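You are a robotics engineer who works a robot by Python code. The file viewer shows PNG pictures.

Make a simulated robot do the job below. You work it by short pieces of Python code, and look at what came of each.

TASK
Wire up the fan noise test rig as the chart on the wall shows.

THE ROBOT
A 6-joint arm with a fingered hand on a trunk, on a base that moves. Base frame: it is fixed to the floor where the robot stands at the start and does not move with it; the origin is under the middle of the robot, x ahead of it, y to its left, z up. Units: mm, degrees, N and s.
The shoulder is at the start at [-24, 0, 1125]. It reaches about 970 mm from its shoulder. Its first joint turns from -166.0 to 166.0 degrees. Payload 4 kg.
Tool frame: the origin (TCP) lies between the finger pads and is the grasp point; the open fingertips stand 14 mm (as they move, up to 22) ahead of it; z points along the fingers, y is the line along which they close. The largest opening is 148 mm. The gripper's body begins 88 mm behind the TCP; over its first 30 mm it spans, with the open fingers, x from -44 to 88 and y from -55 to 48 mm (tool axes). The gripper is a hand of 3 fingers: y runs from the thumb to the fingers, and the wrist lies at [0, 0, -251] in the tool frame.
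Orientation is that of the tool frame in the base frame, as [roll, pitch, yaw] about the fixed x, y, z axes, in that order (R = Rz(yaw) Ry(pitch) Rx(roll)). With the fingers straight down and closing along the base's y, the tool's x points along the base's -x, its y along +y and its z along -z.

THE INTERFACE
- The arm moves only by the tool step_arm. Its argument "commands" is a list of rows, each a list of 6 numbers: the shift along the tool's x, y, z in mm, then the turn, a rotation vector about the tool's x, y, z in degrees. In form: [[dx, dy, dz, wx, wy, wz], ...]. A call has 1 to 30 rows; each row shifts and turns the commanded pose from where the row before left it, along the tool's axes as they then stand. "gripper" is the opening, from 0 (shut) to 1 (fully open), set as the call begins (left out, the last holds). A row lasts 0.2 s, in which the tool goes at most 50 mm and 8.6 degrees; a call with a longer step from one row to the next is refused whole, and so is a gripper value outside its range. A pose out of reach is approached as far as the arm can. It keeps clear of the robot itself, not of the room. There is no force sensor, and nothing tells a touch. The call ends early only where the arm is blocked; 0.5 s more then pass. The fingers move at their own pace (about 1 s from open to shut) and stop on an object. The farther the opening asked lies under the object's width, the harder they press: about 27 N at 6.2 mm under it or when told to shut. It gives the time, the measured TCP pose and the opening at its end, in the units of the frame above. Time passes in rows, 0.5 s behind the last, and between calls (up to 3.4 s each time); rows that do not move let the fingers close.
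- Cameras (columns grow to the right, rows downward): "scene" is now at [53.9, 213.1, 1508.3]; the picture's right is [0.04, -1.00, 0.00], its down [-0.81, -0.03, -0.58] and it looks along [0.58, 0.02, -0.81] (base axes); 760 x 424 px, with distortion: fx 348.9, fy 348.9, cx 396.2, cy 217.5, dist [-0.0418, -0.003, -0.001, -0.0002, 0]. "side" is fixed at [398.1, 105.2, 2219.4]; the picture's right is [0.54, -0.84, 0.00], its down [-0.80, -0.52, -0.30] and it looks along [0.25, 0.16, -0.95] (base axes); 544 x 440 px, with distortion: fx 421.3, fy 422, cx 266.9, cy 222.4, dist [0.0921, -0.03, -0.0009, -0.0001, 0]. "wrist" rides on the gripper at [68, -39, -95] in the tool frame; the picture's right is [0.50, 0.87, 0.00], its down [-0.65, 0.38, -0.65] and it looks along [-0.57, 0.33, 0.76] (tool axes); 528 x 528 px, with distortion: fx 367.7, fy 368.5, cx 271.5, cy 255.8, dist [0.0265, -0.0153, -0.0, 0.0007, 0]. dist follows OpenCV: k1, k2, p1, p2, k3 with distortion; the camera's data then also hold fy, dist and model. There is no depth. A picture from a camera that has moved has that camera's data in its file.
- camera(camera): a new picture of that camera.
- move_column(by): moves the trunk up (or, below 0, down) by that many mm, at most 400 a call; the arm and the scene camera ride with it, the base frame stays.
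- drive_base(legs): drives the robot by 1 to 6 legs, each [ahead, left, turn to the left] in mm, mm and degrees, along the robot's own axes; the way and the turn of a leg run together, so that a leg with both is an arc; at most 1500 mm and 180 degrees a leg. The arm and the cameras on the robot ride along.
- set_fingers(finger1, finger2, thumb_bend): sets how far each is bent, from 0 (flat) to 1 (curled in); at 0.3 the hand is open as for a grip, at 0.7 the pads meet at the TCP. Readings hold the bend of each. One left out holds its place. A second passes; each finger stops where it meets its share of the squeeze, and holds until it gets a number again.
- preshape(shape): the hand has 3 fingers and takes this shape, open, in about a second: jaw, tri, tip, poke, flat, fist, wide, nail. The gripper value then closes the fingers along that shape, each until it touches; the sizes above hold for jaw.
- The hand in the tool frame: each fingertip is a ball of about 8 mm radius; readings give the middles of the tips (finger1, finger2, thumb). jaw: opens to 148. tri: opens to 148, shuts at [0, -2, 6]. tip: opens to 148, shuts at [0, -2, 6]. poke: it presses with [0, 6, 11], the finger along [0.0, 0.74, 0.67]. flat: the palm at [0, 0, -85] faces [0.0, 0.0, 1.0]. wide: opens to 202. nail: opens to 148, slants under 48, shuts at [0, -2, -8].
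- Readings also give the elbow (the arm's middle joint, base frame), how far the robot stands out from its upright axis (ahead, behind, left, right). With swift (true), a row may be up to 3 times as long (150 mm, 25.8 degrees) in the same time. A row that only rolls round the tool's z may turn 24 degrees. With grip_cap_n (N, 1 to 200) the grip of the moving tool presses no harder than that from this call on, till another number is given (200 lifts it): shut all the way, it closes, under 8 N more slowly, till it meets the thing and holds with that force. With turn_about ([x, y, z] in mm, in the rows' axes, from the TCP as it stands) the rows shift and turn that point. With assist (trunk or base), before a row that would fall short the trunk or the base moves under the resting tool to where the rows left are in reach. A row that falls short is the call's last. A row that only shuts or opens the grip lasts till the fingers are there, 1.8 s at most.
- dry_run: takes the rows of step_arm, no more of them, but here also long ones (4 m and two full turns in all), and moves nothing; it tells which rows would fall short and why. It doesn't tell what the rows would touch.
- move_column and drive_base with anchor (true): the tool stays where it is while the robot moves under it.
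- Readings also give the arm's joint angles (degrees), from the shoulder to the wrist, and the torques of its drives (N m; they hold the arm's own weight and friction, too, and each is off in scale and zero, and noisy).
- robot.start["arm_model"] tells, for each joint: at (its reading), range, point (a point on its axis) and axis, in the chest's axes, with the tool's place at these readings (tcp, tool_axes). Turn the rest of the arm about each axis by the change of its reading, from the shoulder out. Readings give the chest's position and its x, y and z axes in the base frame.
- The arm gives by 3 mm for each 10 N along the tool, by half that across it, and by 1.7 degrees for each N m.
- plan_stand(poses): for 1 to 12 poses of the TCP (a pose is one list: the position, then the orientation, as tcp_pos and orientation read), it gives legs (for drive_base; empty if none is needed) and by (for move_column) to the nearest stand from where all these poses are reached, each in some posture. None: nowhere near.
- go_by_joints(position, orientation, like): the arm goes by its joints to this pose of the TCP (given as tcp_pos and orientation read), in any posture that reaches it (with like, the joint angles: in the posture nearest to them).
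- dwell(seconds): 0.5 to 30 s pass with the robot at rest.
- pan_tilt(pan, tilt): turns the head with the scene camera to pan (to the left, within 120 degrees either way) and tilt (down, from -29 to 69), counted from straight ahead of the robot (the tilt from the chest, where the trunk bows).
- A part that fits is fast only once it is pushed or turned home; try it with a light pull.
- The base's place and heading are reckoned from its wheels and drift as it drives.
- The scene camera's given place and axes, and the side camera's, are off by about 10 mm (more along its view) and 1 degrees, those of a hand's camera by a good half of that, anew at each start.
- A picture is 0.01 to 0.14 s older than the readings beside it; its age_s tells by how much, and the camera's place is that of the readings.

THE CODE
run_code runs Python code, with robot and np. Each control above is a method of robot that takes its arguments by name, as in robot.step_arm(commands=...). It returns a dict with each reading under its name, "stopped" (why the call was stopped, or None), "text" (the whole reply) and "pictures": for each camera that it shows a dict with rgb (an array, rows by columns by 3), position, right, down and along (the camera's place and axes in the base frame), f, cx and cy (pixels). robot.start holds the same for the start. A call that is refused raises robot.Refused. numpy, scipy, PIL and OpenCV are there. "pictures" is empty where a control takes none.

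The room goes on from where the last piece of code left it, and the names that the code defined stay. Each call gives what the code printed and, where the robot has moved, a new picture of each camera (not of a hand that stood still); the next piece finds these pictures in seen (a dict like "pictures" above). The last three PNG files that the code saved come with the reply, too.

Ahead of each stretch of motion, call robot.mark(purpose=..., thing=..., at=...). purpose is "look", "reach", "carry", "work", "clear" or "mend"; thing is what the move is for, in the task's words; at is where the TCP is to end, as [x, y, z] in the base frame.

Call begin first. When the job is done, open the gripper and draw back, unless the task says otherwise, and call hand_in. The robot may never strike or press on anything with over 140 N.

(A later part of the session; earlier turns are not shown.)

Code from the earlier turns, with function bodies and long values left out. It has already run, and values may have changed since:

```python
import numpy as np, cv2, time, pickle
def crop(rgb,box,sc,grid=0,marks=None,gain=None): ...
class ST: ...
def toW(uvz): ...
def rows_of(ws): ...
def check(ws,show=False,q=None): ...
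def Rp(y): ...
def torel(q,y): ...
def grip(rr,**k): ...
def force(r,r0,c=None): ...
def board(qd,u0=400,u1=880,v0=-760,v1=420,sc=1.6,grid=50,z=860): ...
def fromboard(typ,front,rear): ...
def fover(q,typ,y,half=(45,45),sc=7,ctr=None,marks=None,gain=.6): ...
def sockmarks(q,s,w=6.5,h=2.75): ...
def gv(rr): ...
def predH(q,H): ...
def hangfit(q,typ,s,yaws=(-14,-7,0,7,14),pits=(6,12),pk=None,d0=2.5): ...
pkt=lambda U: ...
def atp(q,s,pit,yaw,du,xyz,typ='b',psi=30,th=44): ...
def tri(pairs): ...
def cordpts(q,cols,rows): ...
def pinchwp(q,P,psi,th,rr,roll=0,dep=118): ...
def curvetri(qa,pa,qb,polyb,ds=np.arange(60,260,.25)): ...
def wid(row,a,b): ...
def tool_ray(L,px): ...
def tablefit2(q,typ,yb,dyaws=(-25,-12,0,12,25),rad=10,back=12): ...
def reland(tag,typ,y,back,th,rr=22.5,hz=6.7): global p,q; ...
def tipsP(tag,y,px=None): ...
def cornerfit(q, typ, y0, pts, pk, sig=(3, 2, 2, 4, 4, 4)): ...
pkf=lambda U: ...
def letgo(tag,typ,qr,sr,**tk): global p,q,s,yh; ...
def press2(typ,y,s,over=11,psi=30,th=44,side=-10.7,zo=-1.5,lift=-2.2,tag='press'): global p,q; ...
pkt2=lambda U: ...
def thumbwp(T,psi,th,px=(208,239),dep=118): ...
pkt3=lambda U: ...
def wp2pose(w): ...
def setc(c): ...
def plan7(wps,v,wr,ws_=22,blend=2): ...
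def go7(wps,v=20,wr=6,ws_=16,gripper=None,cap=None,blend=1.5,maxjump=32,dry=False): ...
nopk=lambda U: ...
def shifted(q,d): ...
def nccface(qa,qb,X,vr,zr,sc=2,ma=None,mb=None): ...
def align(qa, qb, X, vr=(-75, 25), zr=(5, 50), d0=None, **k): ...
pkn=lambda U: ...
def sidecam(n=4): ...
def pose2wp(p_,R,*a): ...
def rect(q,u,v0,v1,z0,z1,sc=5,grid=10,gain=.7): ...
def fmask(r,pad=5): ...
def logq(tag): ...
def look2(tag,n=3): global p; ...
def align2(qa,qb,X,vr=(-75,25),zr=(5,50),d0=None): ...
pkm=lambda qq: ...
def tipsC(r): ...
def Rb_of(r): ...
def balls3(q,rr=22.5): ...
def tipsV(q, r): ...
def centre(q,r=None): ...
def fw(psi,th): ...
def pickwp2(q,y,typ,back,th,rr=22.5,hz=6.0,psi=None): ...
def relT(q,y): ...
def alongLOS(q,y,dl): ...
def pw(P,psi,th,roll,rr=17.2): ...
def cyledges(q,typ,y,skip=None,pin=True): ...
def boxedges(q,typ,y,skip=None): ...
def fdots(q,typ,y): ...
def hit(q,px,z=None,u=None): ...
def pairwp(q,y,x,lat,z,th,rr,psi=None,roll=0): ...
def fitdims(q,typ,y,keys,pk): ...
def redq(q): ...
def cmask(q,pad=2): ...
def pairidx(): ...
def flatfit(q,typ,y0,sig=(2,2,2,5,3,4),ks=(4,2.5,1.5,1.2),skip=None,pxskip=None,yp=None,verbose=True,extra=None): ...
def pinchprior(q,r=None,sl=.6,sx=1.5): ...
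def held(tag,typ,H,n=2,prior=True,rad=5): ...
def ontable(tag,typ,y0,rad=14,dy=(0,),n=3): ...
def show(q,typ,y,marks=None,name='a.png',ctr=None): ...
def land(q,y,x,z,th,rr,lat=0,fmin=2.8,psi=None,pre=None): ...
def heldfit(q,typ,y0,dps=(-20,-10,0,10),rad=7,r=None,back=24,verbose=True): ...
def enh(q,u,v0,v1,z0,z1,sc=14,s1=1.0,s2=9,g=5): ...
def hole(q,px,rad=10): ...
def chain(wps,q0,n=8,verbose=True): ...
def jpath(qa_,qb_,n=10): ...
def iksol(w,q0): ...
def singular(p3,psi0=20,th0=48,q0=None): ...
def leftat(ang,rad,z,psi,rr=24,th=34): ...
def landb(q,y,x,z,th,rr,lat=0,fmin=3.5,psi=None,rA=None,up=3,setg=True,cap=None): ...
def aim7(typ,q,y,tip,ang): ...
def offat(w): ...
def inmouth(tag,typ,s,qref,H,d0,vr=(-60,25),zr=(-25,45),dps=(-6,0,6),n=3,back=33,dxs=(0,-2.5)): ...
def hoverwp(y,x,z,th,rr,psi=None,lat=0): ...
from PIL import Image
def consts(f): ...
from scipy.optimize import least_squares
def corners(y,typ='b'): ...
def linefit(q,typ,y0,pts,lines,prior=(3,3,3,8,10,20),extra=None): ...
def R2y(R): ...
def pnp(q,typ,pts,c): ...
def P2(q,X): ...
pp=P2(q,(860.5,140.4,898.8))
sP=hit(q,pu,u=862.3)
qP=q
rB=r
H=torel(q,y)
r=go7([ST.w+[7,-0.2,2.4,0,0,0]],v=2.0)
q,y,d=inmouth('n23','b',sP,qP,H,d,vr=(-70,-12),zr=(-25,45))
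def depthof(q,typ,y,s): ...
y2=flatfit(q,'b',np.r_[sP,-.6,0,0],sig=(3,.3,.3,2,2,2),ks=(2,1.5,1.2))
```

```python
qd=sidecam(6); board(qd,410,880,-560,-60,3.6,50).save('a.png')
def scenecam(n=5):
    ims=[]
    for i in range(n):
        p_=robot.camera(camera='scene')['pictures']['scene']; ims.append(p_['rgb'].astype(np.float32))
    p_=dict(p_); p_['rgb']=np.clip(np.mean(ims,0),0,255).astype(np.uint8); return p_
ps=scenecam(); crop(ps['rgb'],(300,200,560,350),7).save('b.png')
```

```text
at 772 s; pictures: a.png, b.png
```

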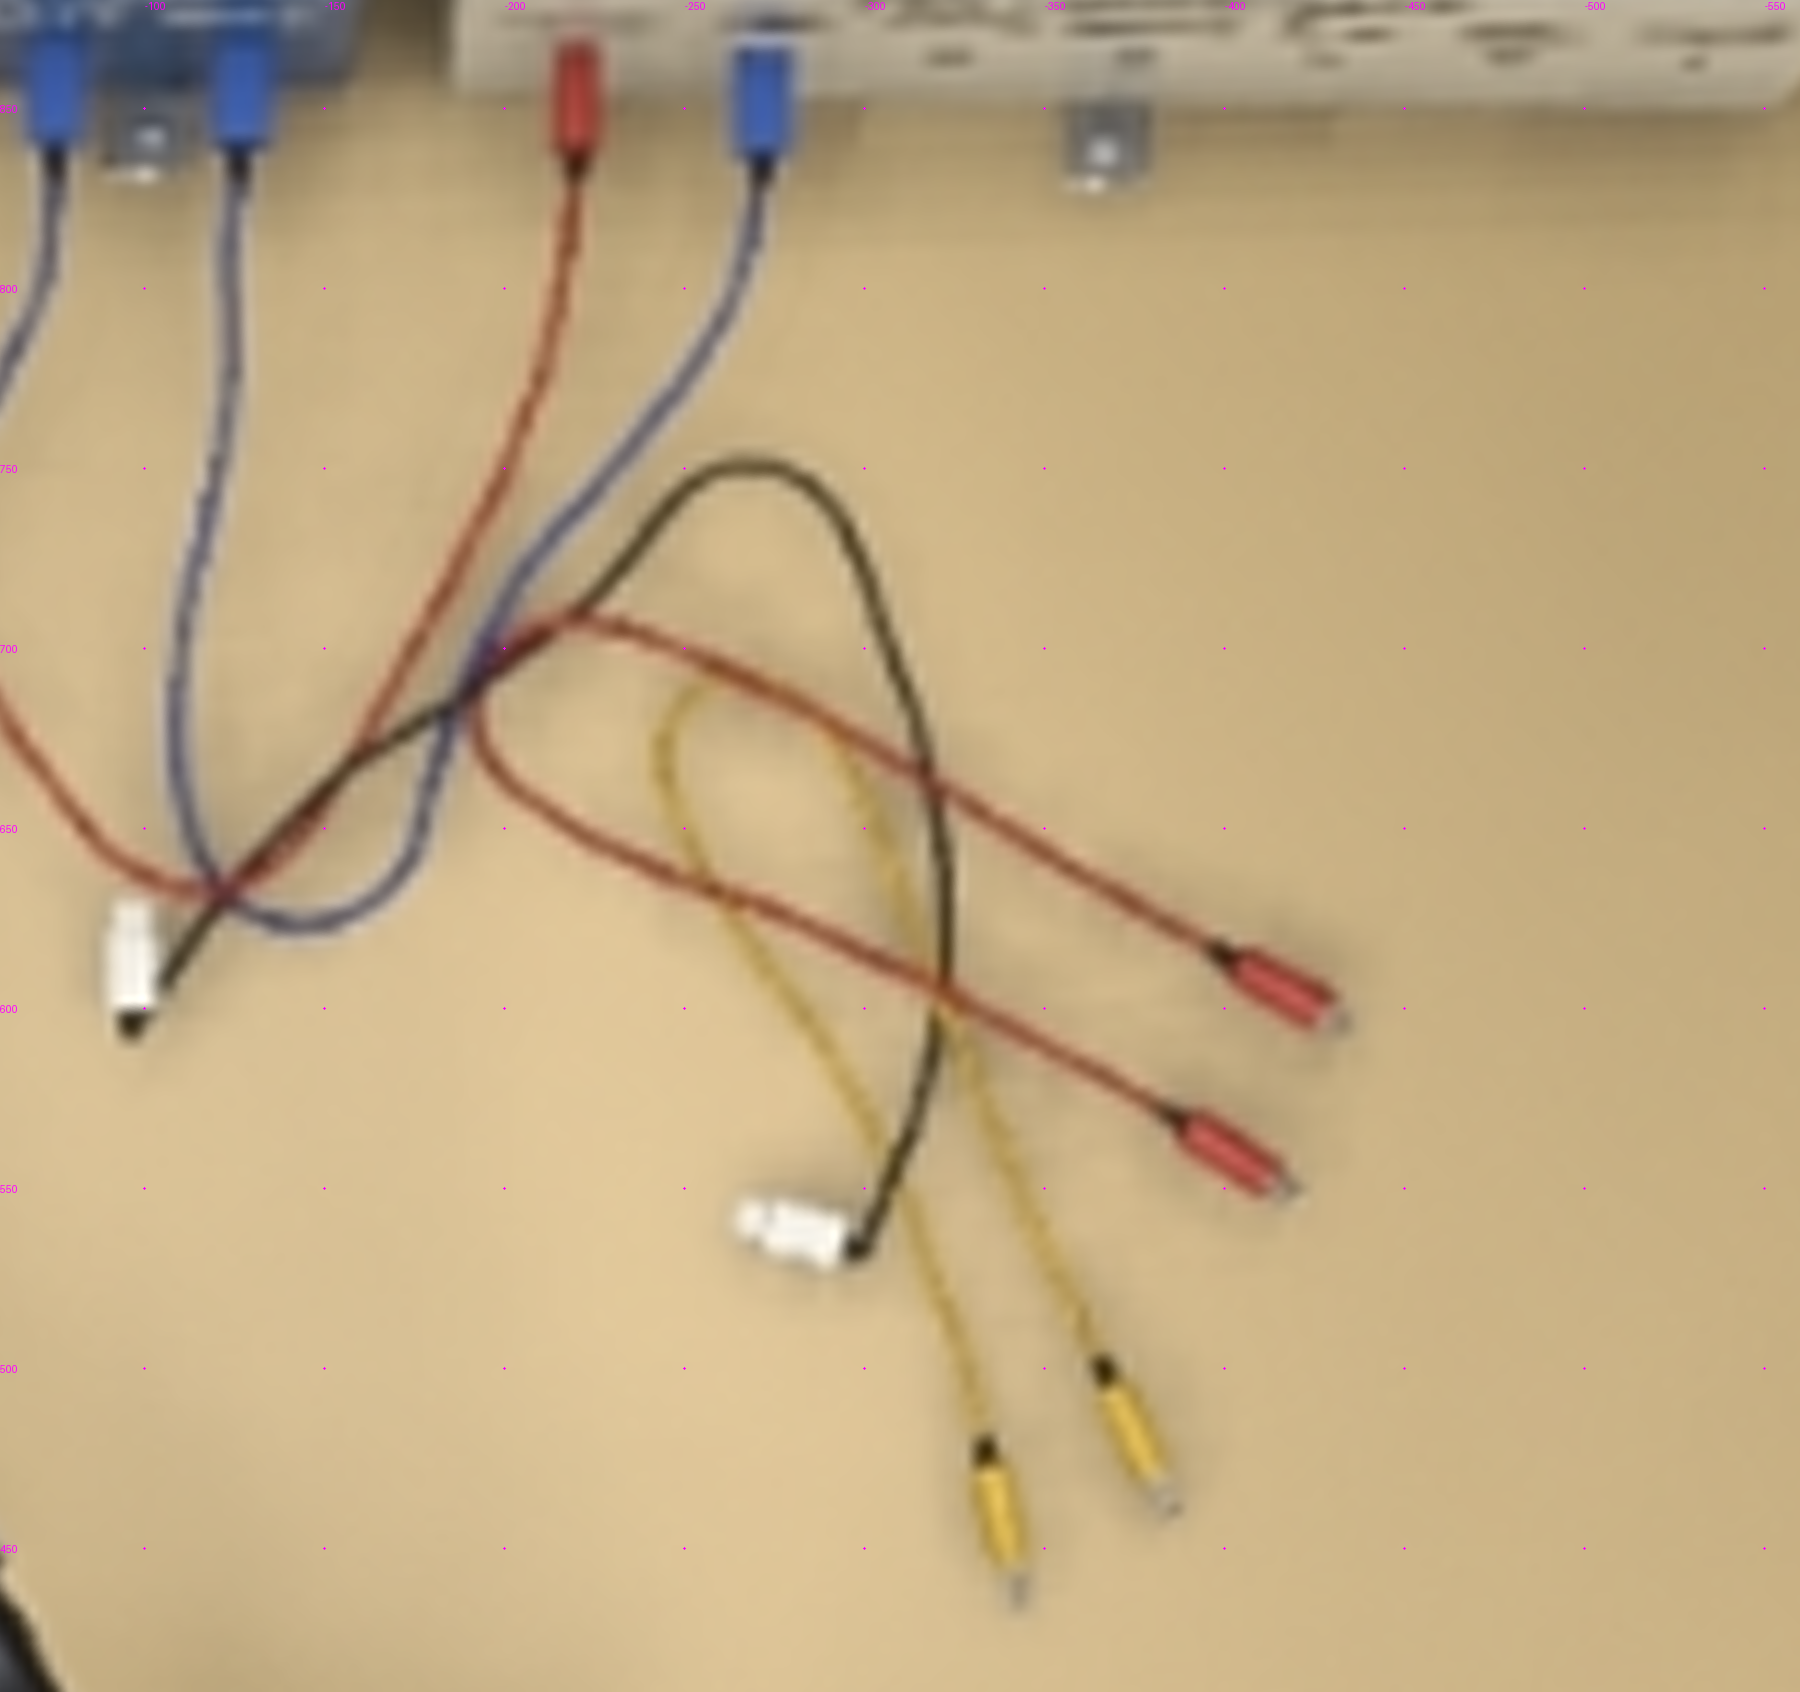

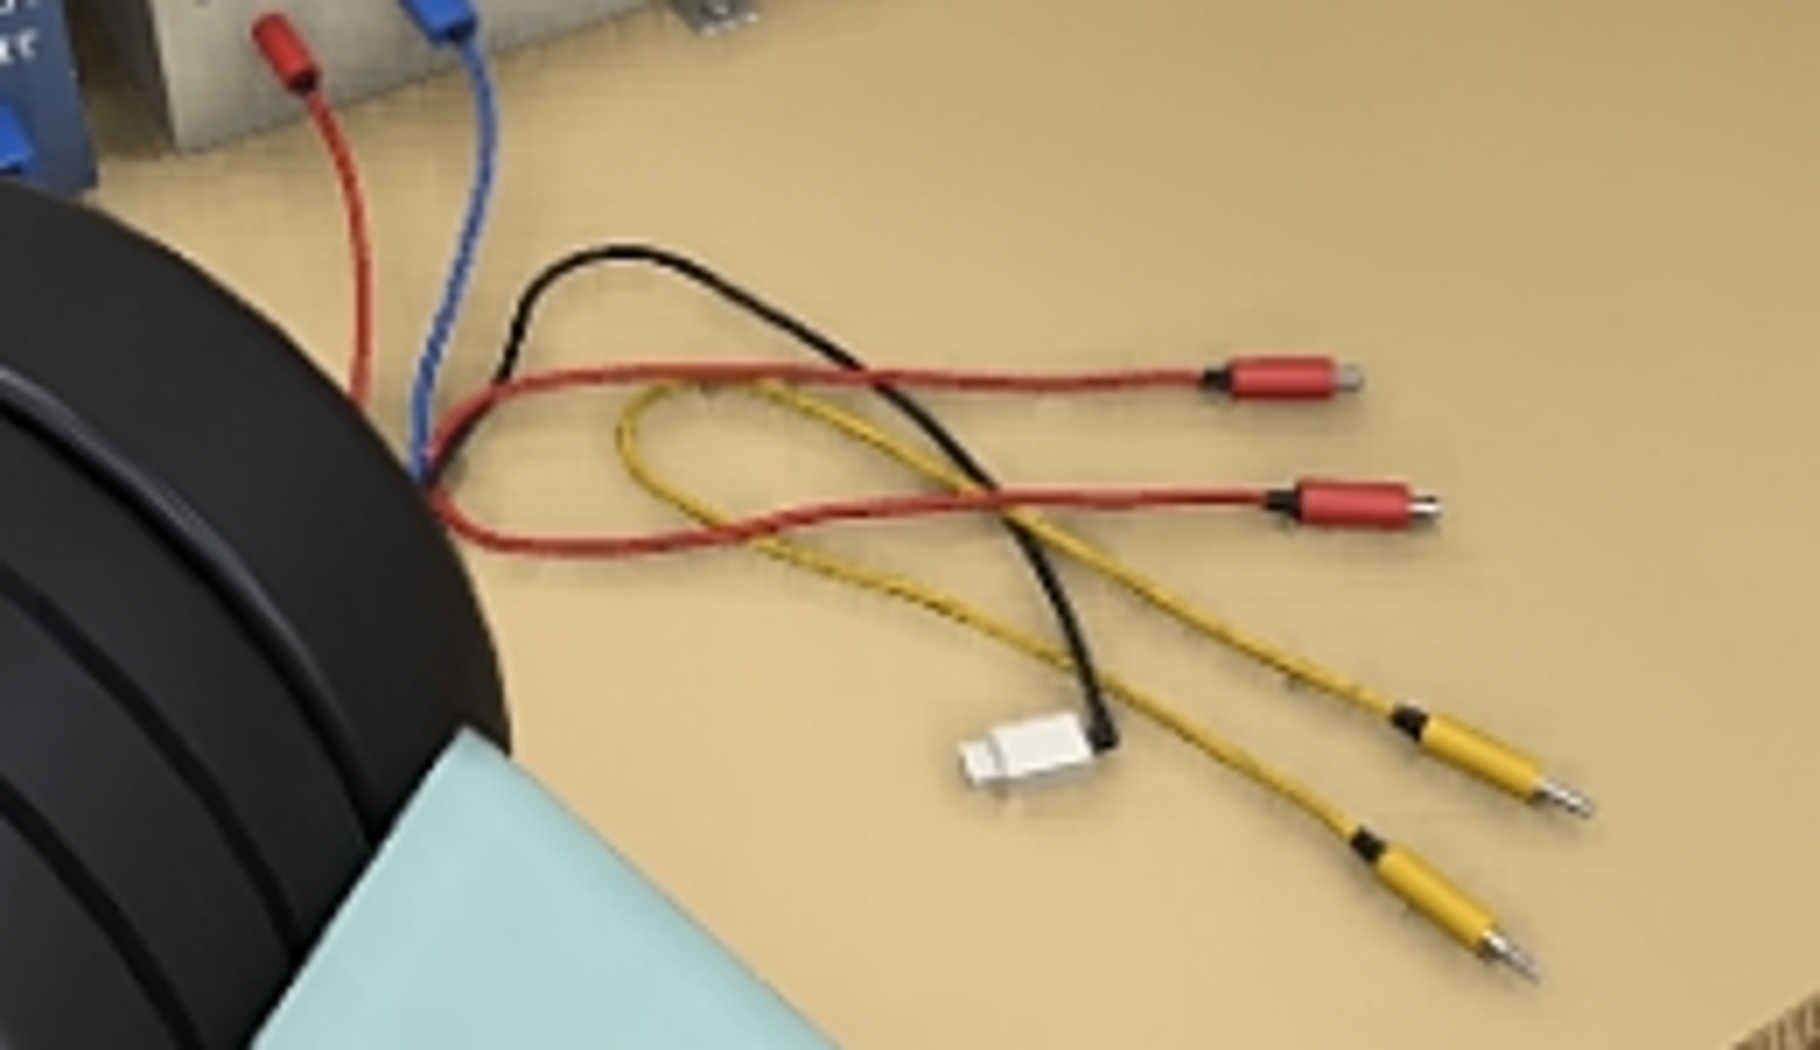

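```python
robot.mark(purpose="clear", thing="blue cable's plug in METER USB", at=list(np.round(toW(ST.w[:3]+[-30,0,35]),0)))
r=go7([ST.w+[-6,0,-1.5,0,0,0]],v=3); print(force(r,rB)[0])
r=grip(17,grip_cap_n=14)
r=go7([ST.w+[-5,0,8,0,0,0],ST.w+[-22,-4,30,0,0,0]],v=7)
q1=look2('n24'); d=align2(q1,qP,sP,vr=(-70,-12),zr=(-25,45),d0=d) if False else d
out=align2(qP,q1,sP,vr=(-70,-12),zr=(-25,45)); print(out)
show(q1,'b',np.r_[sP,-.6,0,0])
```

```text
t 772.8 4 rows; at [818.84 191.84 913.16   0.85  40.99  -2.69] -120.00000000000003 err [-0.35 -0.68  0.86 -0.03  0.11 -0.01] q [-41.3, 36.4, 0.0, 63.7, -48.5, 46.0, -117.9]
[1.15 0.11 1.24]
t 773.5 [ -9.68  15.63 -10.6   18.36  -0.21 -10.3   -8.66 -14.4   -8.2 ]
t 775.4 7 rows; at [796.84 187.84 943.16   0.85  40.99  -2.69] -120.00000000000003 err [-0.37  0.59  0.14 -0.03  0.31 -0.01] q [-42.9, 31.4, 0.0, 68.0, -48.8, 47.5, -117.0]
track [-0.44 -0.41] ncc 0.94 area 3908
align [-0.11  0.4   0.54] ncc 0.956
[-0.11  0.4   0.54]
at 775 s; pictures: scene, wrist, side, a.png
```

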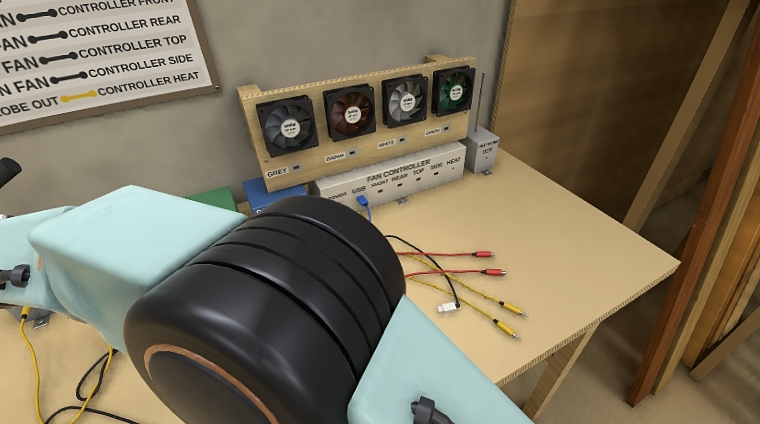

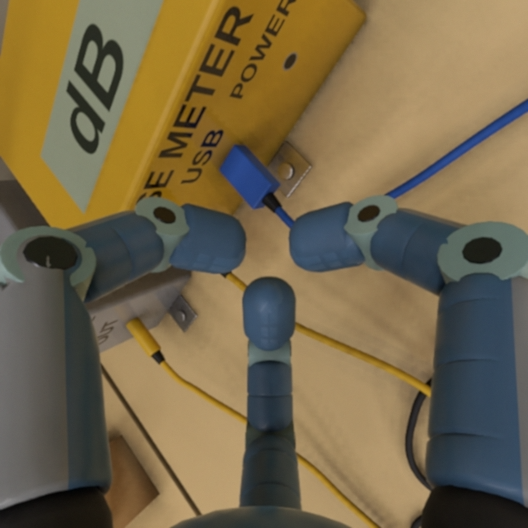

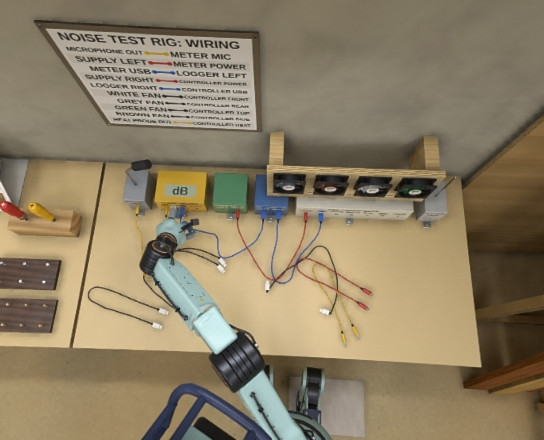

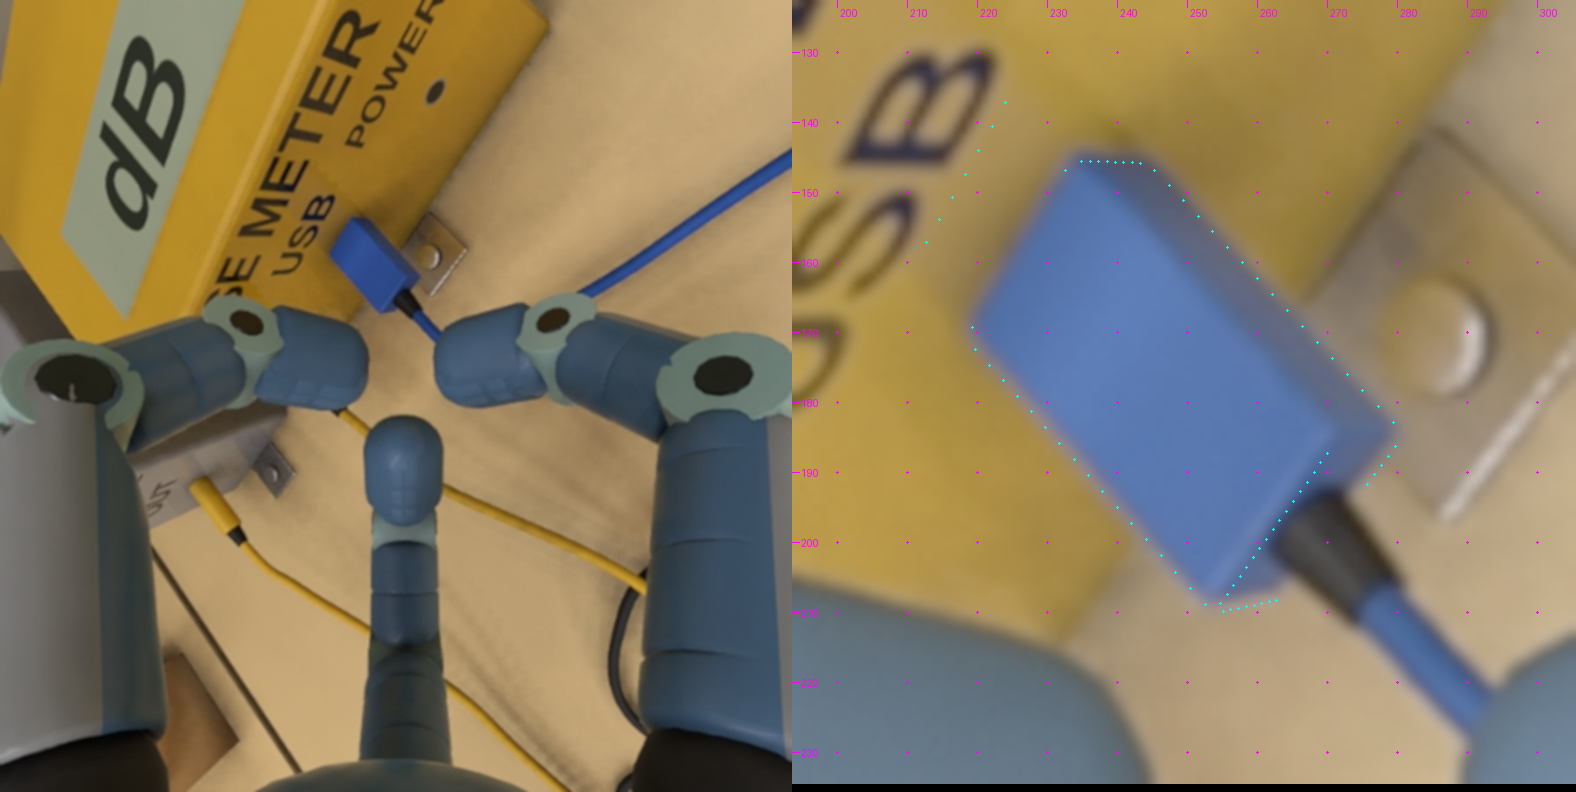

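```python
qMET=qP; sUSB=sP.copy(); sMP=hit(qP,pp,u=862.0); print(sMP)
yU=fromboard('r',(597.5,-429),(611,-404)); yL=fromboard('r',(551,-413),(567,-390)); print(yU,yL)
hU=hoverwp(yU,-35.5,22,34,16.5); print(np.round(hU,1))
ST.thing="second red cable's upper plug (for METER POWER)"
robot.mark(purpose="reach", thing=ST.thing, at=list(np.round(toW(hU[:3]),0)))
W=[np.array(w,float) for w in [(745,80,955,-28,38,0),(650,-95,935,-80,34,0)]]
P=plan7(W+[np.array((630,-280,925,-108,34,0.)),hU],22,6); c=check(P); print(c[:2],np.round(c[2][-1]))
r=go7(W,v=24,wr=6)
q=look2('t1')
Image.fromarray(np.clip(q['rgb'],0,255).astype(np.uint8)).resize((1320,1320),Image.BICUBIC).save('a.png')
```

```text
[862.   141.3  897.23]
[ 597.46 -429.08  863.45 -118.37    0.      0.  ] [ 550.83 -413.24  863.45 -124.82    0.      0.  ]
[ 613.6 -399.5  895.6 -118.4   34.     0. ]
(np.float64(9.561783690833864e-13), np.float64(5.078647406908729)) [ 10.  18.   0.  92. -32.  72. -59.]
t 778.8 15 rows; at [650. -95. 935. -80.  34.   0.] -120.00000000000003 err [-0.18  0.45  0.92 -0.08  0.2   0.  ] q [-29.8, 15.1, 0.0, 91.3, -39.4, 78.4, -57.9]
at 779 s; pictures: scene, wrist, side, a.png
```

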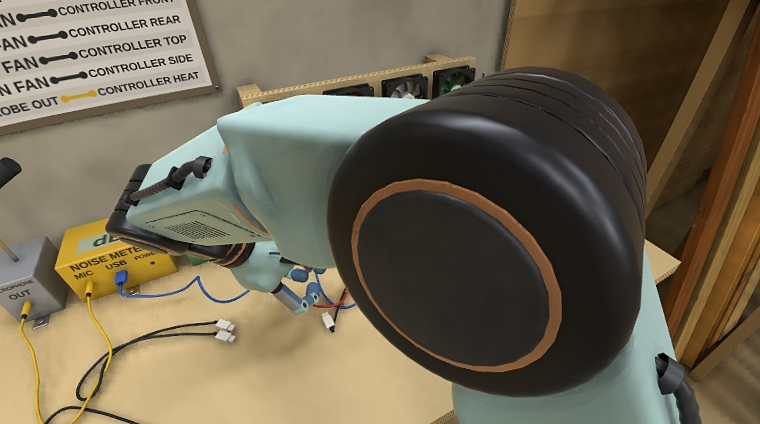

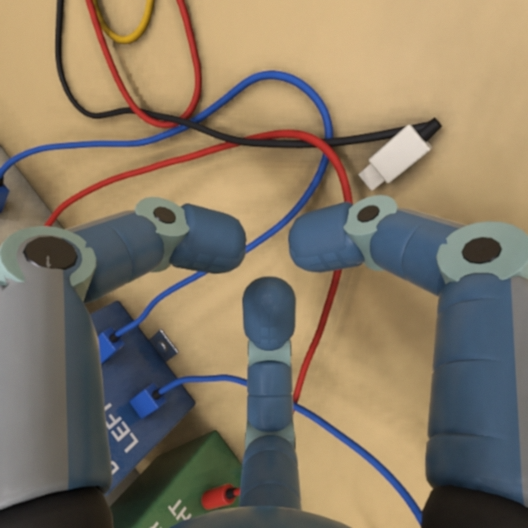

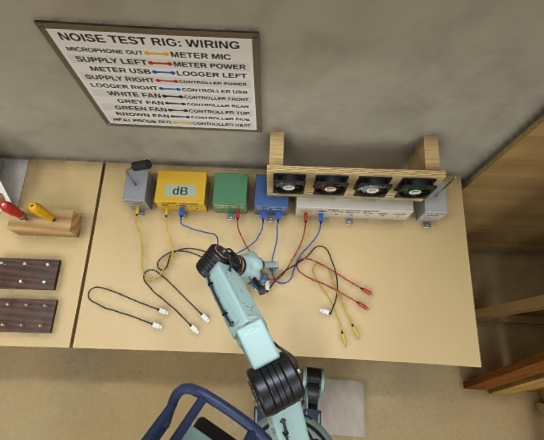

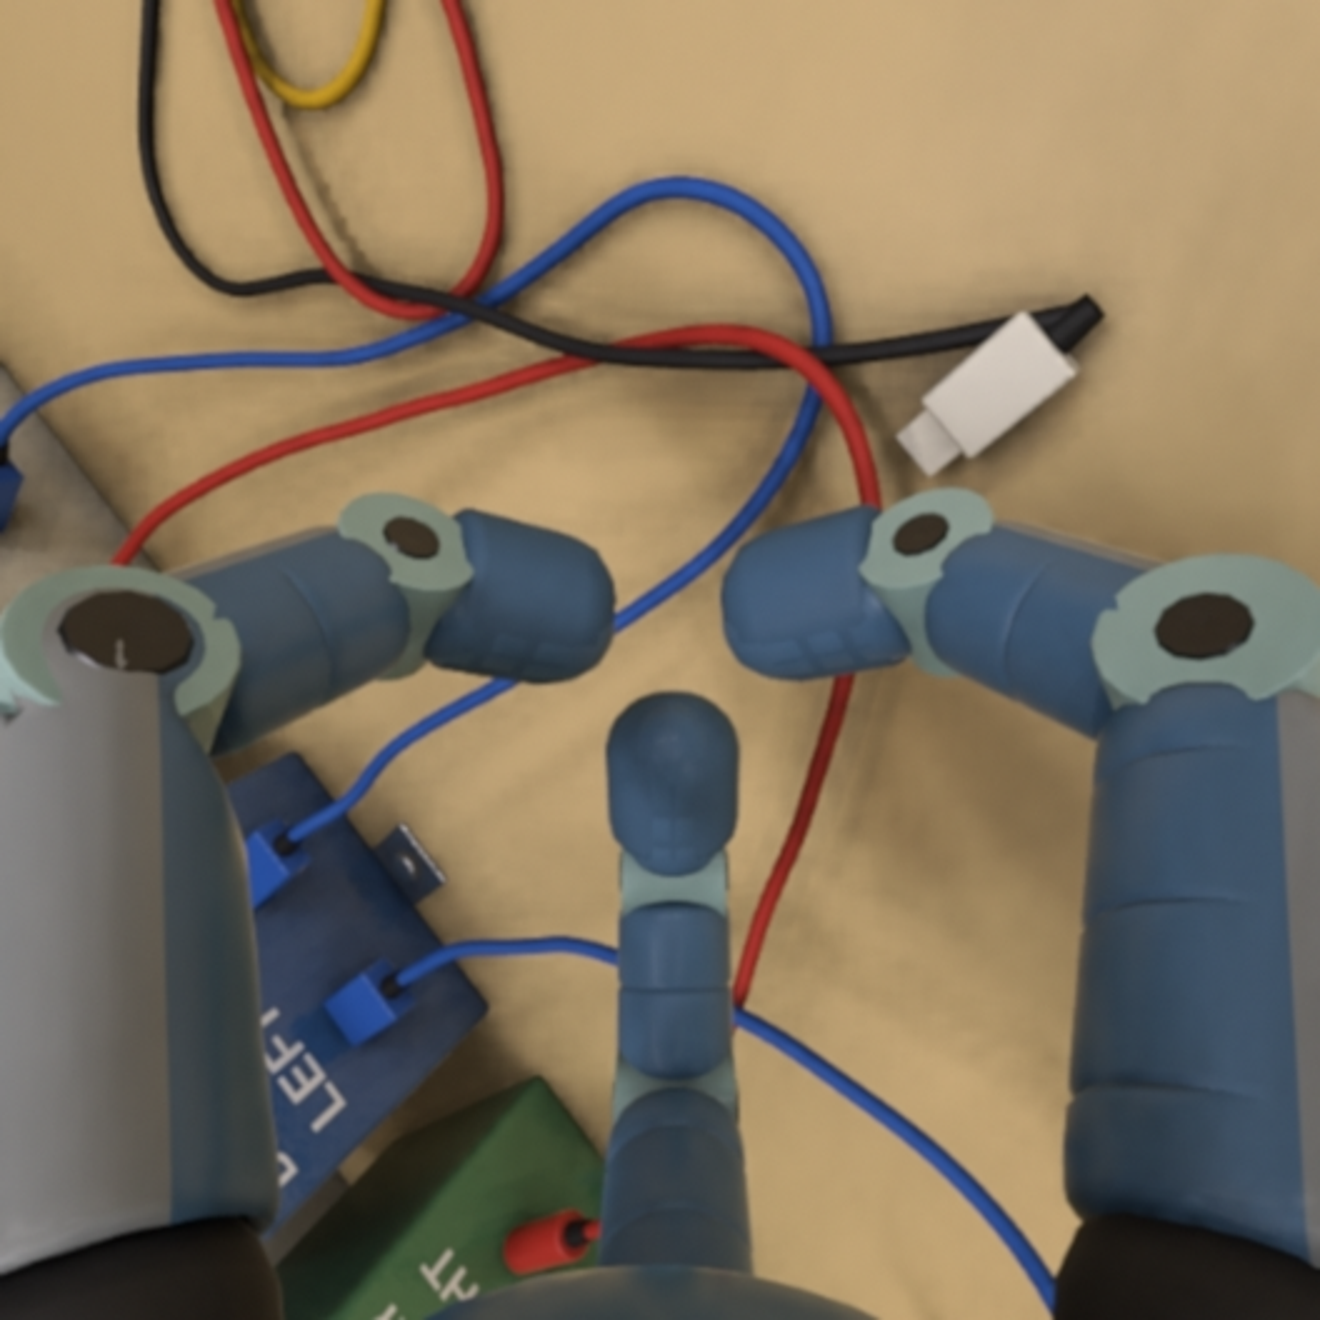

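```python
qW1=q
r=go7([np.array((630,-280,925,-108,34,0.)),hU],v=24,wr=6,gripper=gv(16.5),cap=14); rA=r
q,y=ontable('t2','r',yU,dy=(-6,0,6))
show(q,'r',y)
```

```text
t 782.1 14 rows; at [ 613.62 -399.5   895.62 -118.37   34.      0.  ] -120.00000000000003 err [-1.61 -1.29  0.12  0.19 -0.1  -0.1 ] q [9.8, 17.5, 0.0, 92.5, -31.9, 71.6, -59.1]
flat [ 597.08 -429.54  862.87 -118.2    -0.08    0.  ] +- [0.33 0.6  0.98 0.45 0.49 1.  ] n 51 med 0.17
tips in plug frame [[-35.9, -13.5, 24.0], [-35.3, 15.6, 23.7], [-15.2, 0.3, 37.0]]
at 782 s; pictures: scene, wrist, side, a.png
```

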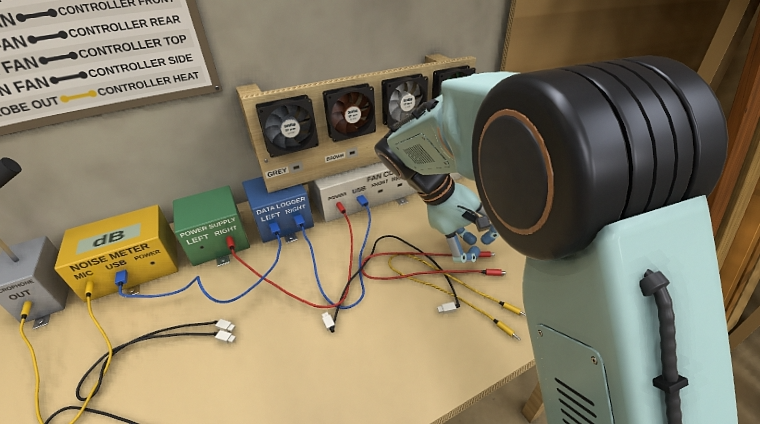

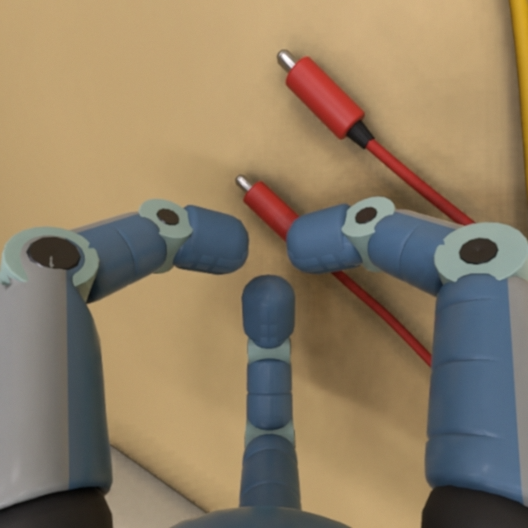

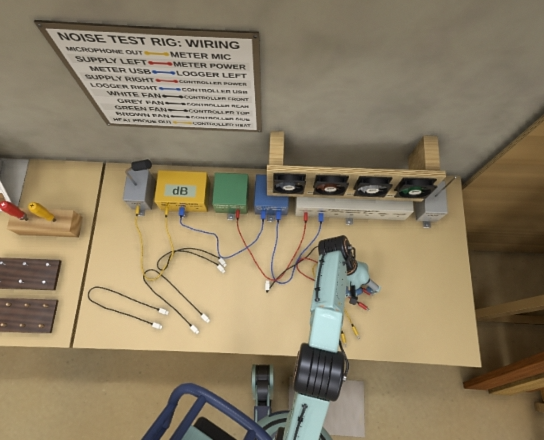

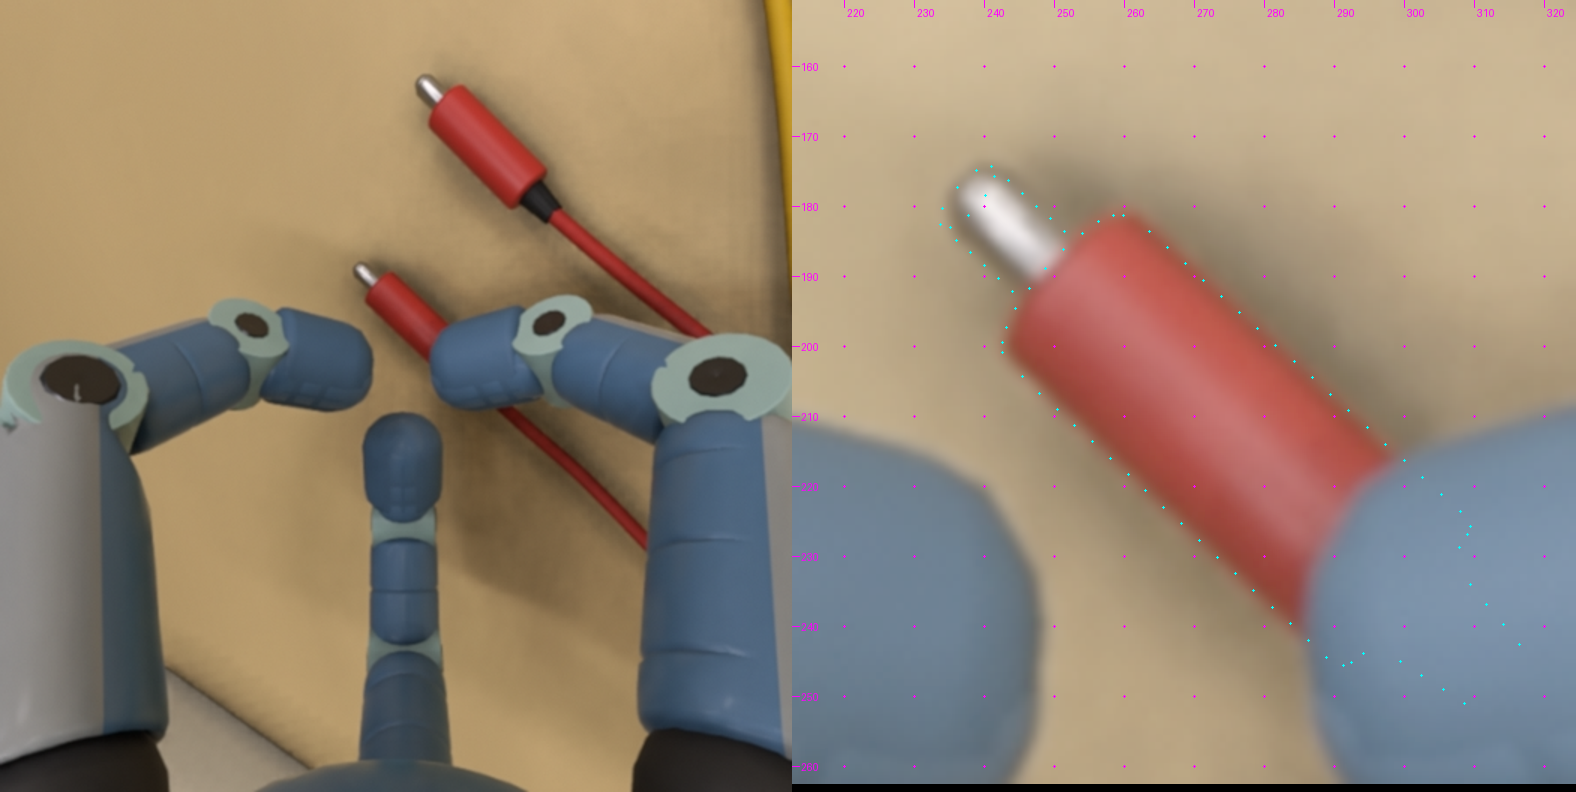

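```python
out=landb(q,y,-35.3,-1.5,34,16.5,cap=14,setg=False,rA=rA)
q1,y1=ontable('t3','r',y,rad=4)
show(q1,'r',y1)
```

```text
t 783.4 6 rows; at [ 613.14 -399.61  870.87 -118.2    34.      0.  ] -120.00000000000003 err [ 0.25 -0.59  2.06  0.12  0.    0.  ] q [9.6, 19.2, 0.0, 93.6, -32.6, 69.2, -57.2]
[-0.65 -0.19 -4.24] [ 13.9   8.   -8.8 -13.6   8.   -8.3   0.1 -16.4  -8. ]
flat [ 597.05 -429.23  860.72 -119.97   -0.13    0.  ] +- [0.2  0.29 0.47 0.43 0.49 1.  ] n 44 med 0.06
tips in plug frame [[-36.2, -13.4, 2.5], [-36.8, 14.1, 2.1], [-16.0, 1.0, 15.5]]
at 783 s; pictures: scene, wrist, side, a.png
```

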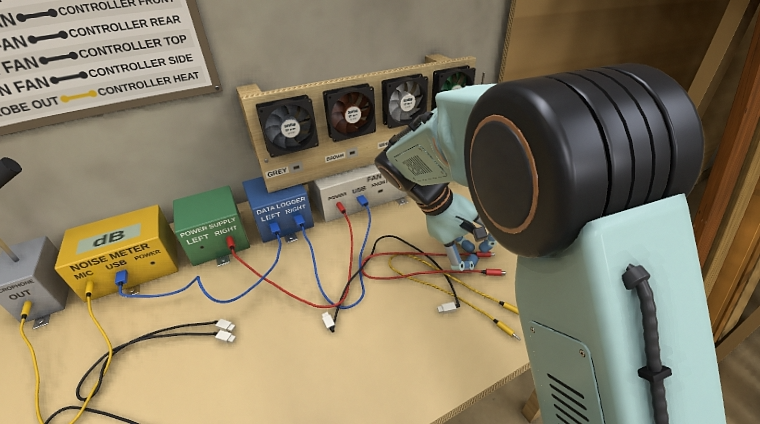

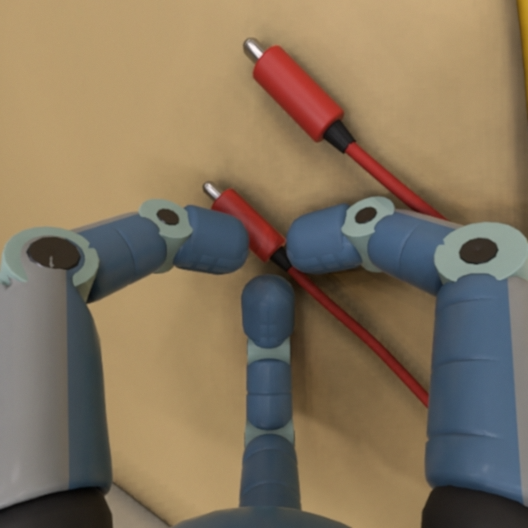

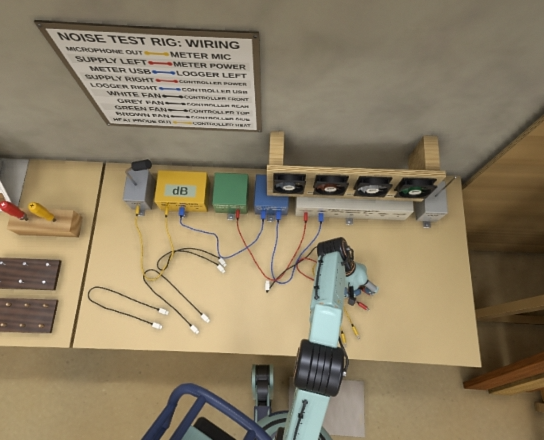

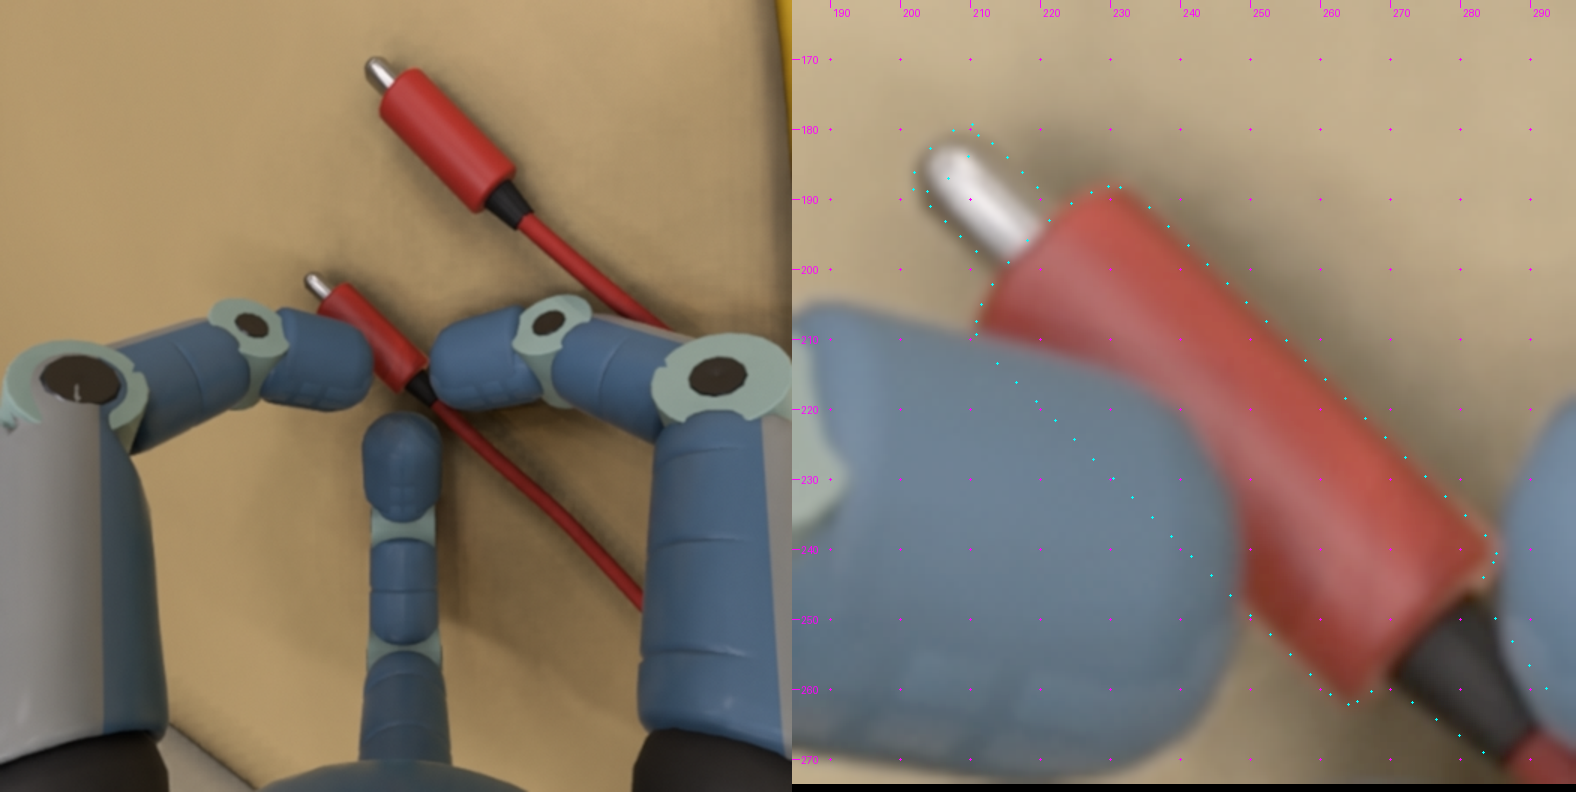

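```python
def bootlift(y1,typ,tag,to,n1=3.0,up=22,dth=0):
    r=robot.set_fingers(finger1=.82,finger2=.82); ST.r=r; print(r['fingertips'])
    robot.mark(purpose="carry", thing=ST.thing, at=list(np.round(toW(np.array(to,float)),0)))
    w0=ST.w.copy()
    r=go7([w0+[0,0,n1,0,0,0]],v=0.9,blend=0.5); print(r['fingertips'])
    r=go7([w0+[0,0,n1+5,0,0,0]],v=1.6,blend=0.5); print(r['fingertips'])
    r=go7([w0+[0,0,up,0,dth,0]],v=4.5); print(r['fingertips'])
    return r
y1s=y1.copy(); y1s[:3]+=Rp(y1)[:,0]*2.5; H=torel(q1,y1s)
r=bootlift(y1,'r','t4',(820,141,905))
q=look2('t4')
y=heldfit(q,'r',predH(q,H),dps=(-16,-8,0,8),rad=7,back=33); y=y[0] if isinstance(y,tuple) else y
show(q,'r',y)
```

```text
[[10.2, 4.7, -5.1], [-10.2, 4.9, -5.3], [0.1, -16.4, -8.0]]
t 785.9 5 rows; at [ 613.14 -399.61  873.87 -118.2    34.      0.  ] -120.00000000000003 err [ 0.24 -0.02 -0.53  0.12 -0.1   0.  ] q [9.5, 19.1, 0.0, 93.6, -32.5, 69.4, -57.3]
[[9.0, 3.8, -4.4], [-10.2, 3.5, -4.9], [0.1, -16.4, -8.0]]
t 787.0 5 rows; at [ 613.14 -399.61  878.87 -118.2    34.      0.  ] -120.00000000000003 err [ 1.99 -1.17  1.27  0.22 -0.1   0.  ] q [9.5, 18.7, 0.0, 93.3, -32.4, 69.9, -57.7]
[[9.3, 4.8, -2.6], [-9.8, 4.4, -2.3], [0.1, -16.4, -8.0]]
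t 788.3 5 rows; at [ 613.14 -399.61  892.87 -118.2    34.      0.  ] -120.00000000000003 err [ 0.78 -0.67  1.36  0.12  0.    0.  ] q [9.7, 17.7, 0.0, 92.6, -32.1, 71.4, -58.8]
[[9.3, 4.8, -2.6], [-9.8, 4.4, -2.3], [0.1, -16.4, -8.0]]
flat [ 597.34 -431.73  876.48 -117.68  -12.68    0.1 ] +- [0.24 0.34 0.52 1.01 1.4  3.  ] n 37 med 0.08
score 46.6 [[-33.0, -9.6, -2.2], [-32.3, 9.4, -2.2], [-22.3, -0.5, 16.9]] th_eff 46.7
at 788 s; pictures: scene, wrist, side, a.png
```

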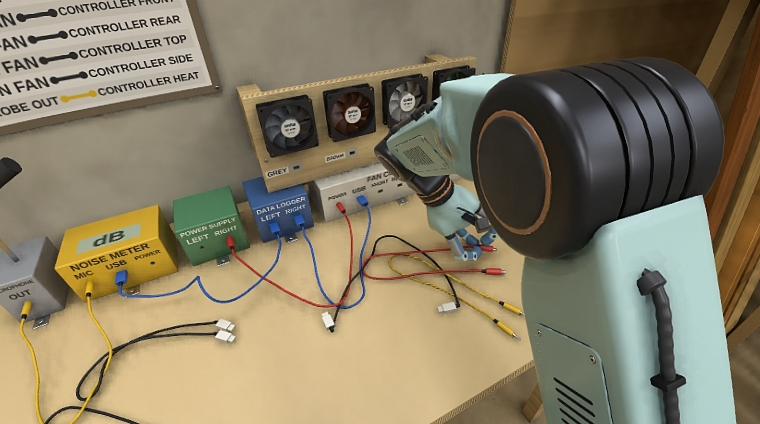

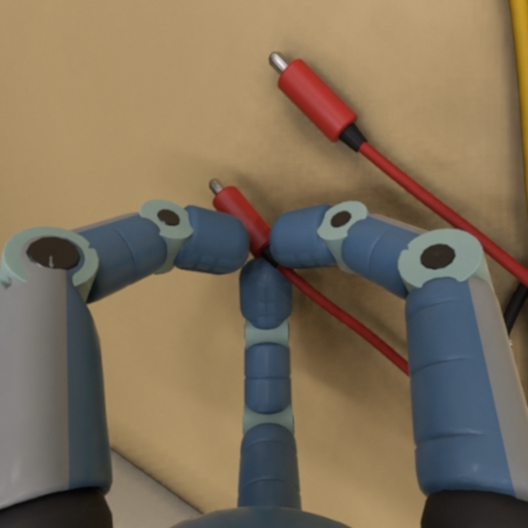

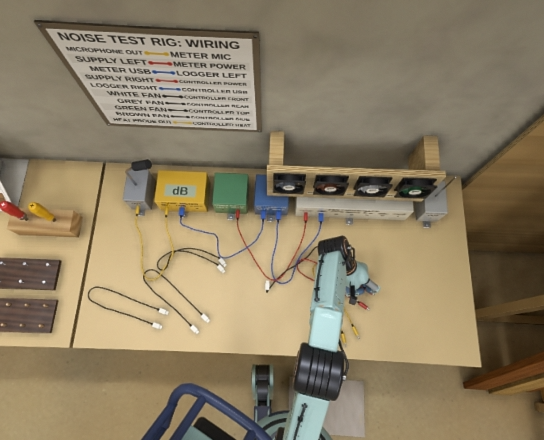

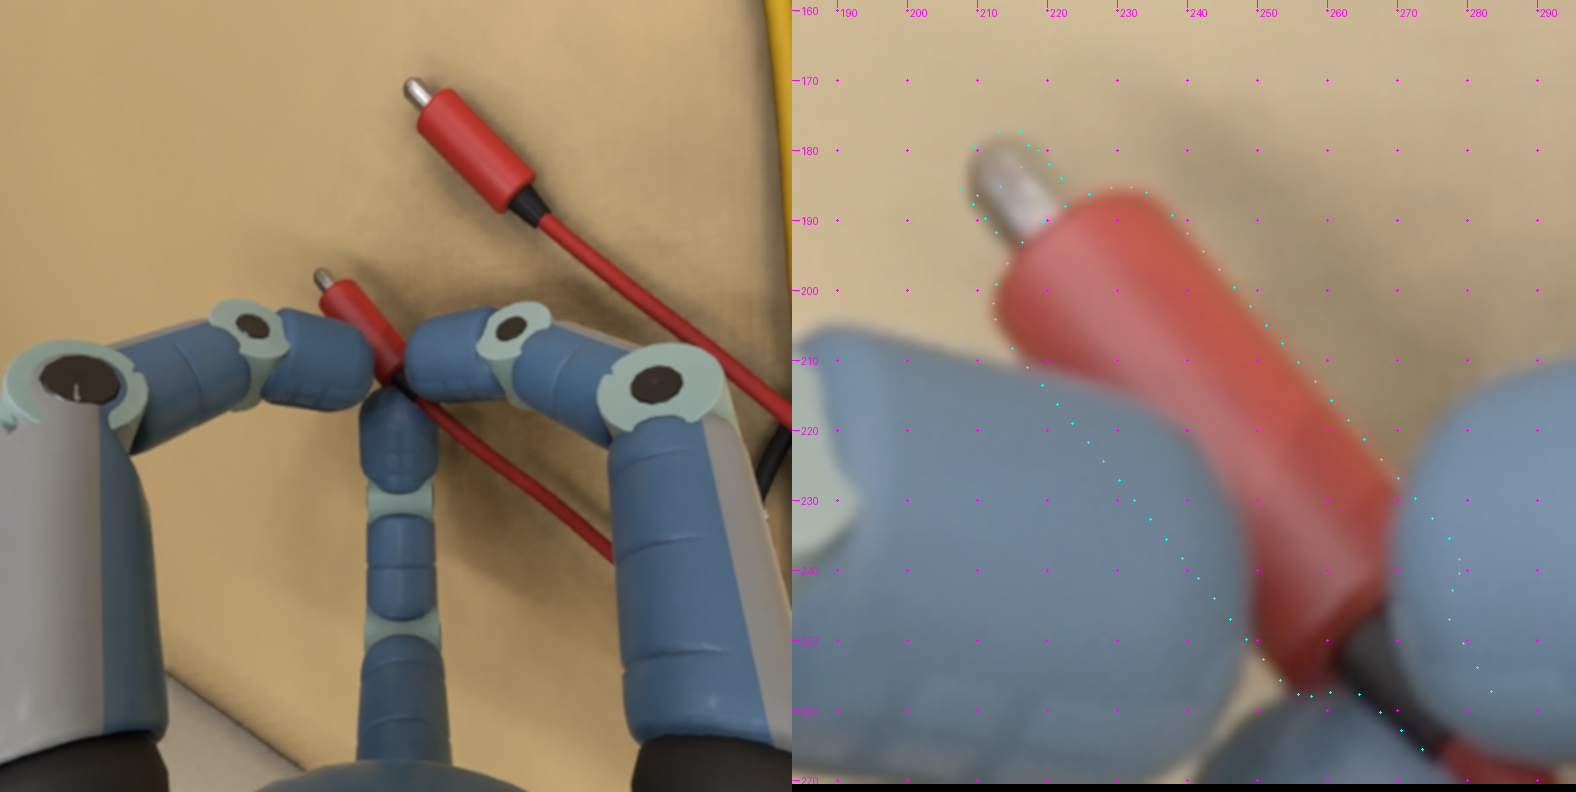

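```python
H=torel(q,y); yH=y.copy()
W=[np.array(w,float) for w in [(618,-365,1000,-106,44,0),(628,-290,1150,-86,60,0),(635,-225,1290,-66,74,0),(630,-200,1400,-56,82,0)]]
W2=[np.array(w,float) for w in [(560,-70,1400,-40,82,0),(560,-60,1370,-40,80,0),(640,30,1250,-25,70,0),(730,110,1050,-10,55,0),(790,141,915,0,47,0)]]
P=plan7(W+W2,25,5); c=check(P); print(c[:2]); print(np.round(np.array(c[2])[::4]).astype(int))
P=plan7(W,25,5); print(len(P)); print(robot.dry_run(commands=rows_of(P))['text'][:400])
```

```text
(np.float64(1.4435286800952289e-11), np.float64(4.9095847996828965))
[[   8   17    0   93  -33   73  -59]
 [   1   10    0   91  -43   82  -64]
 [ -10    5    0   89  -53   90  -69]
 [ -20    0    0   87  -65   96  -77]
 [ -30   -4    0   84  -77   97  -87]
 [ -38   -6    0   77  -88   96  -98]
 [ -52   -9    0   77  -94   99 -103]
 [ -69   -9    0   81  -97  106 -101]
 [ -66   -6    0   86  -88   97  -93]
 [ -60   -2    0   88  -81   83  -90]
 [ -55    2    0   91  -76   70  -87]
 [ -49    9    0   92  -72   57  -88]
 [ -44   17    0   90  -70   45  -90]
 [ -40   26    0   86  -67   35  -96]]
23
every row is in reach
fingertips at the last pose, as now bent (base frame): [[644.0, 140.0, 1395.0], [652.0, 158.0, 1396.0], [646.0, 149.0, 1416.0]]
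at 788 s; pictures: scene, wrist, side
```

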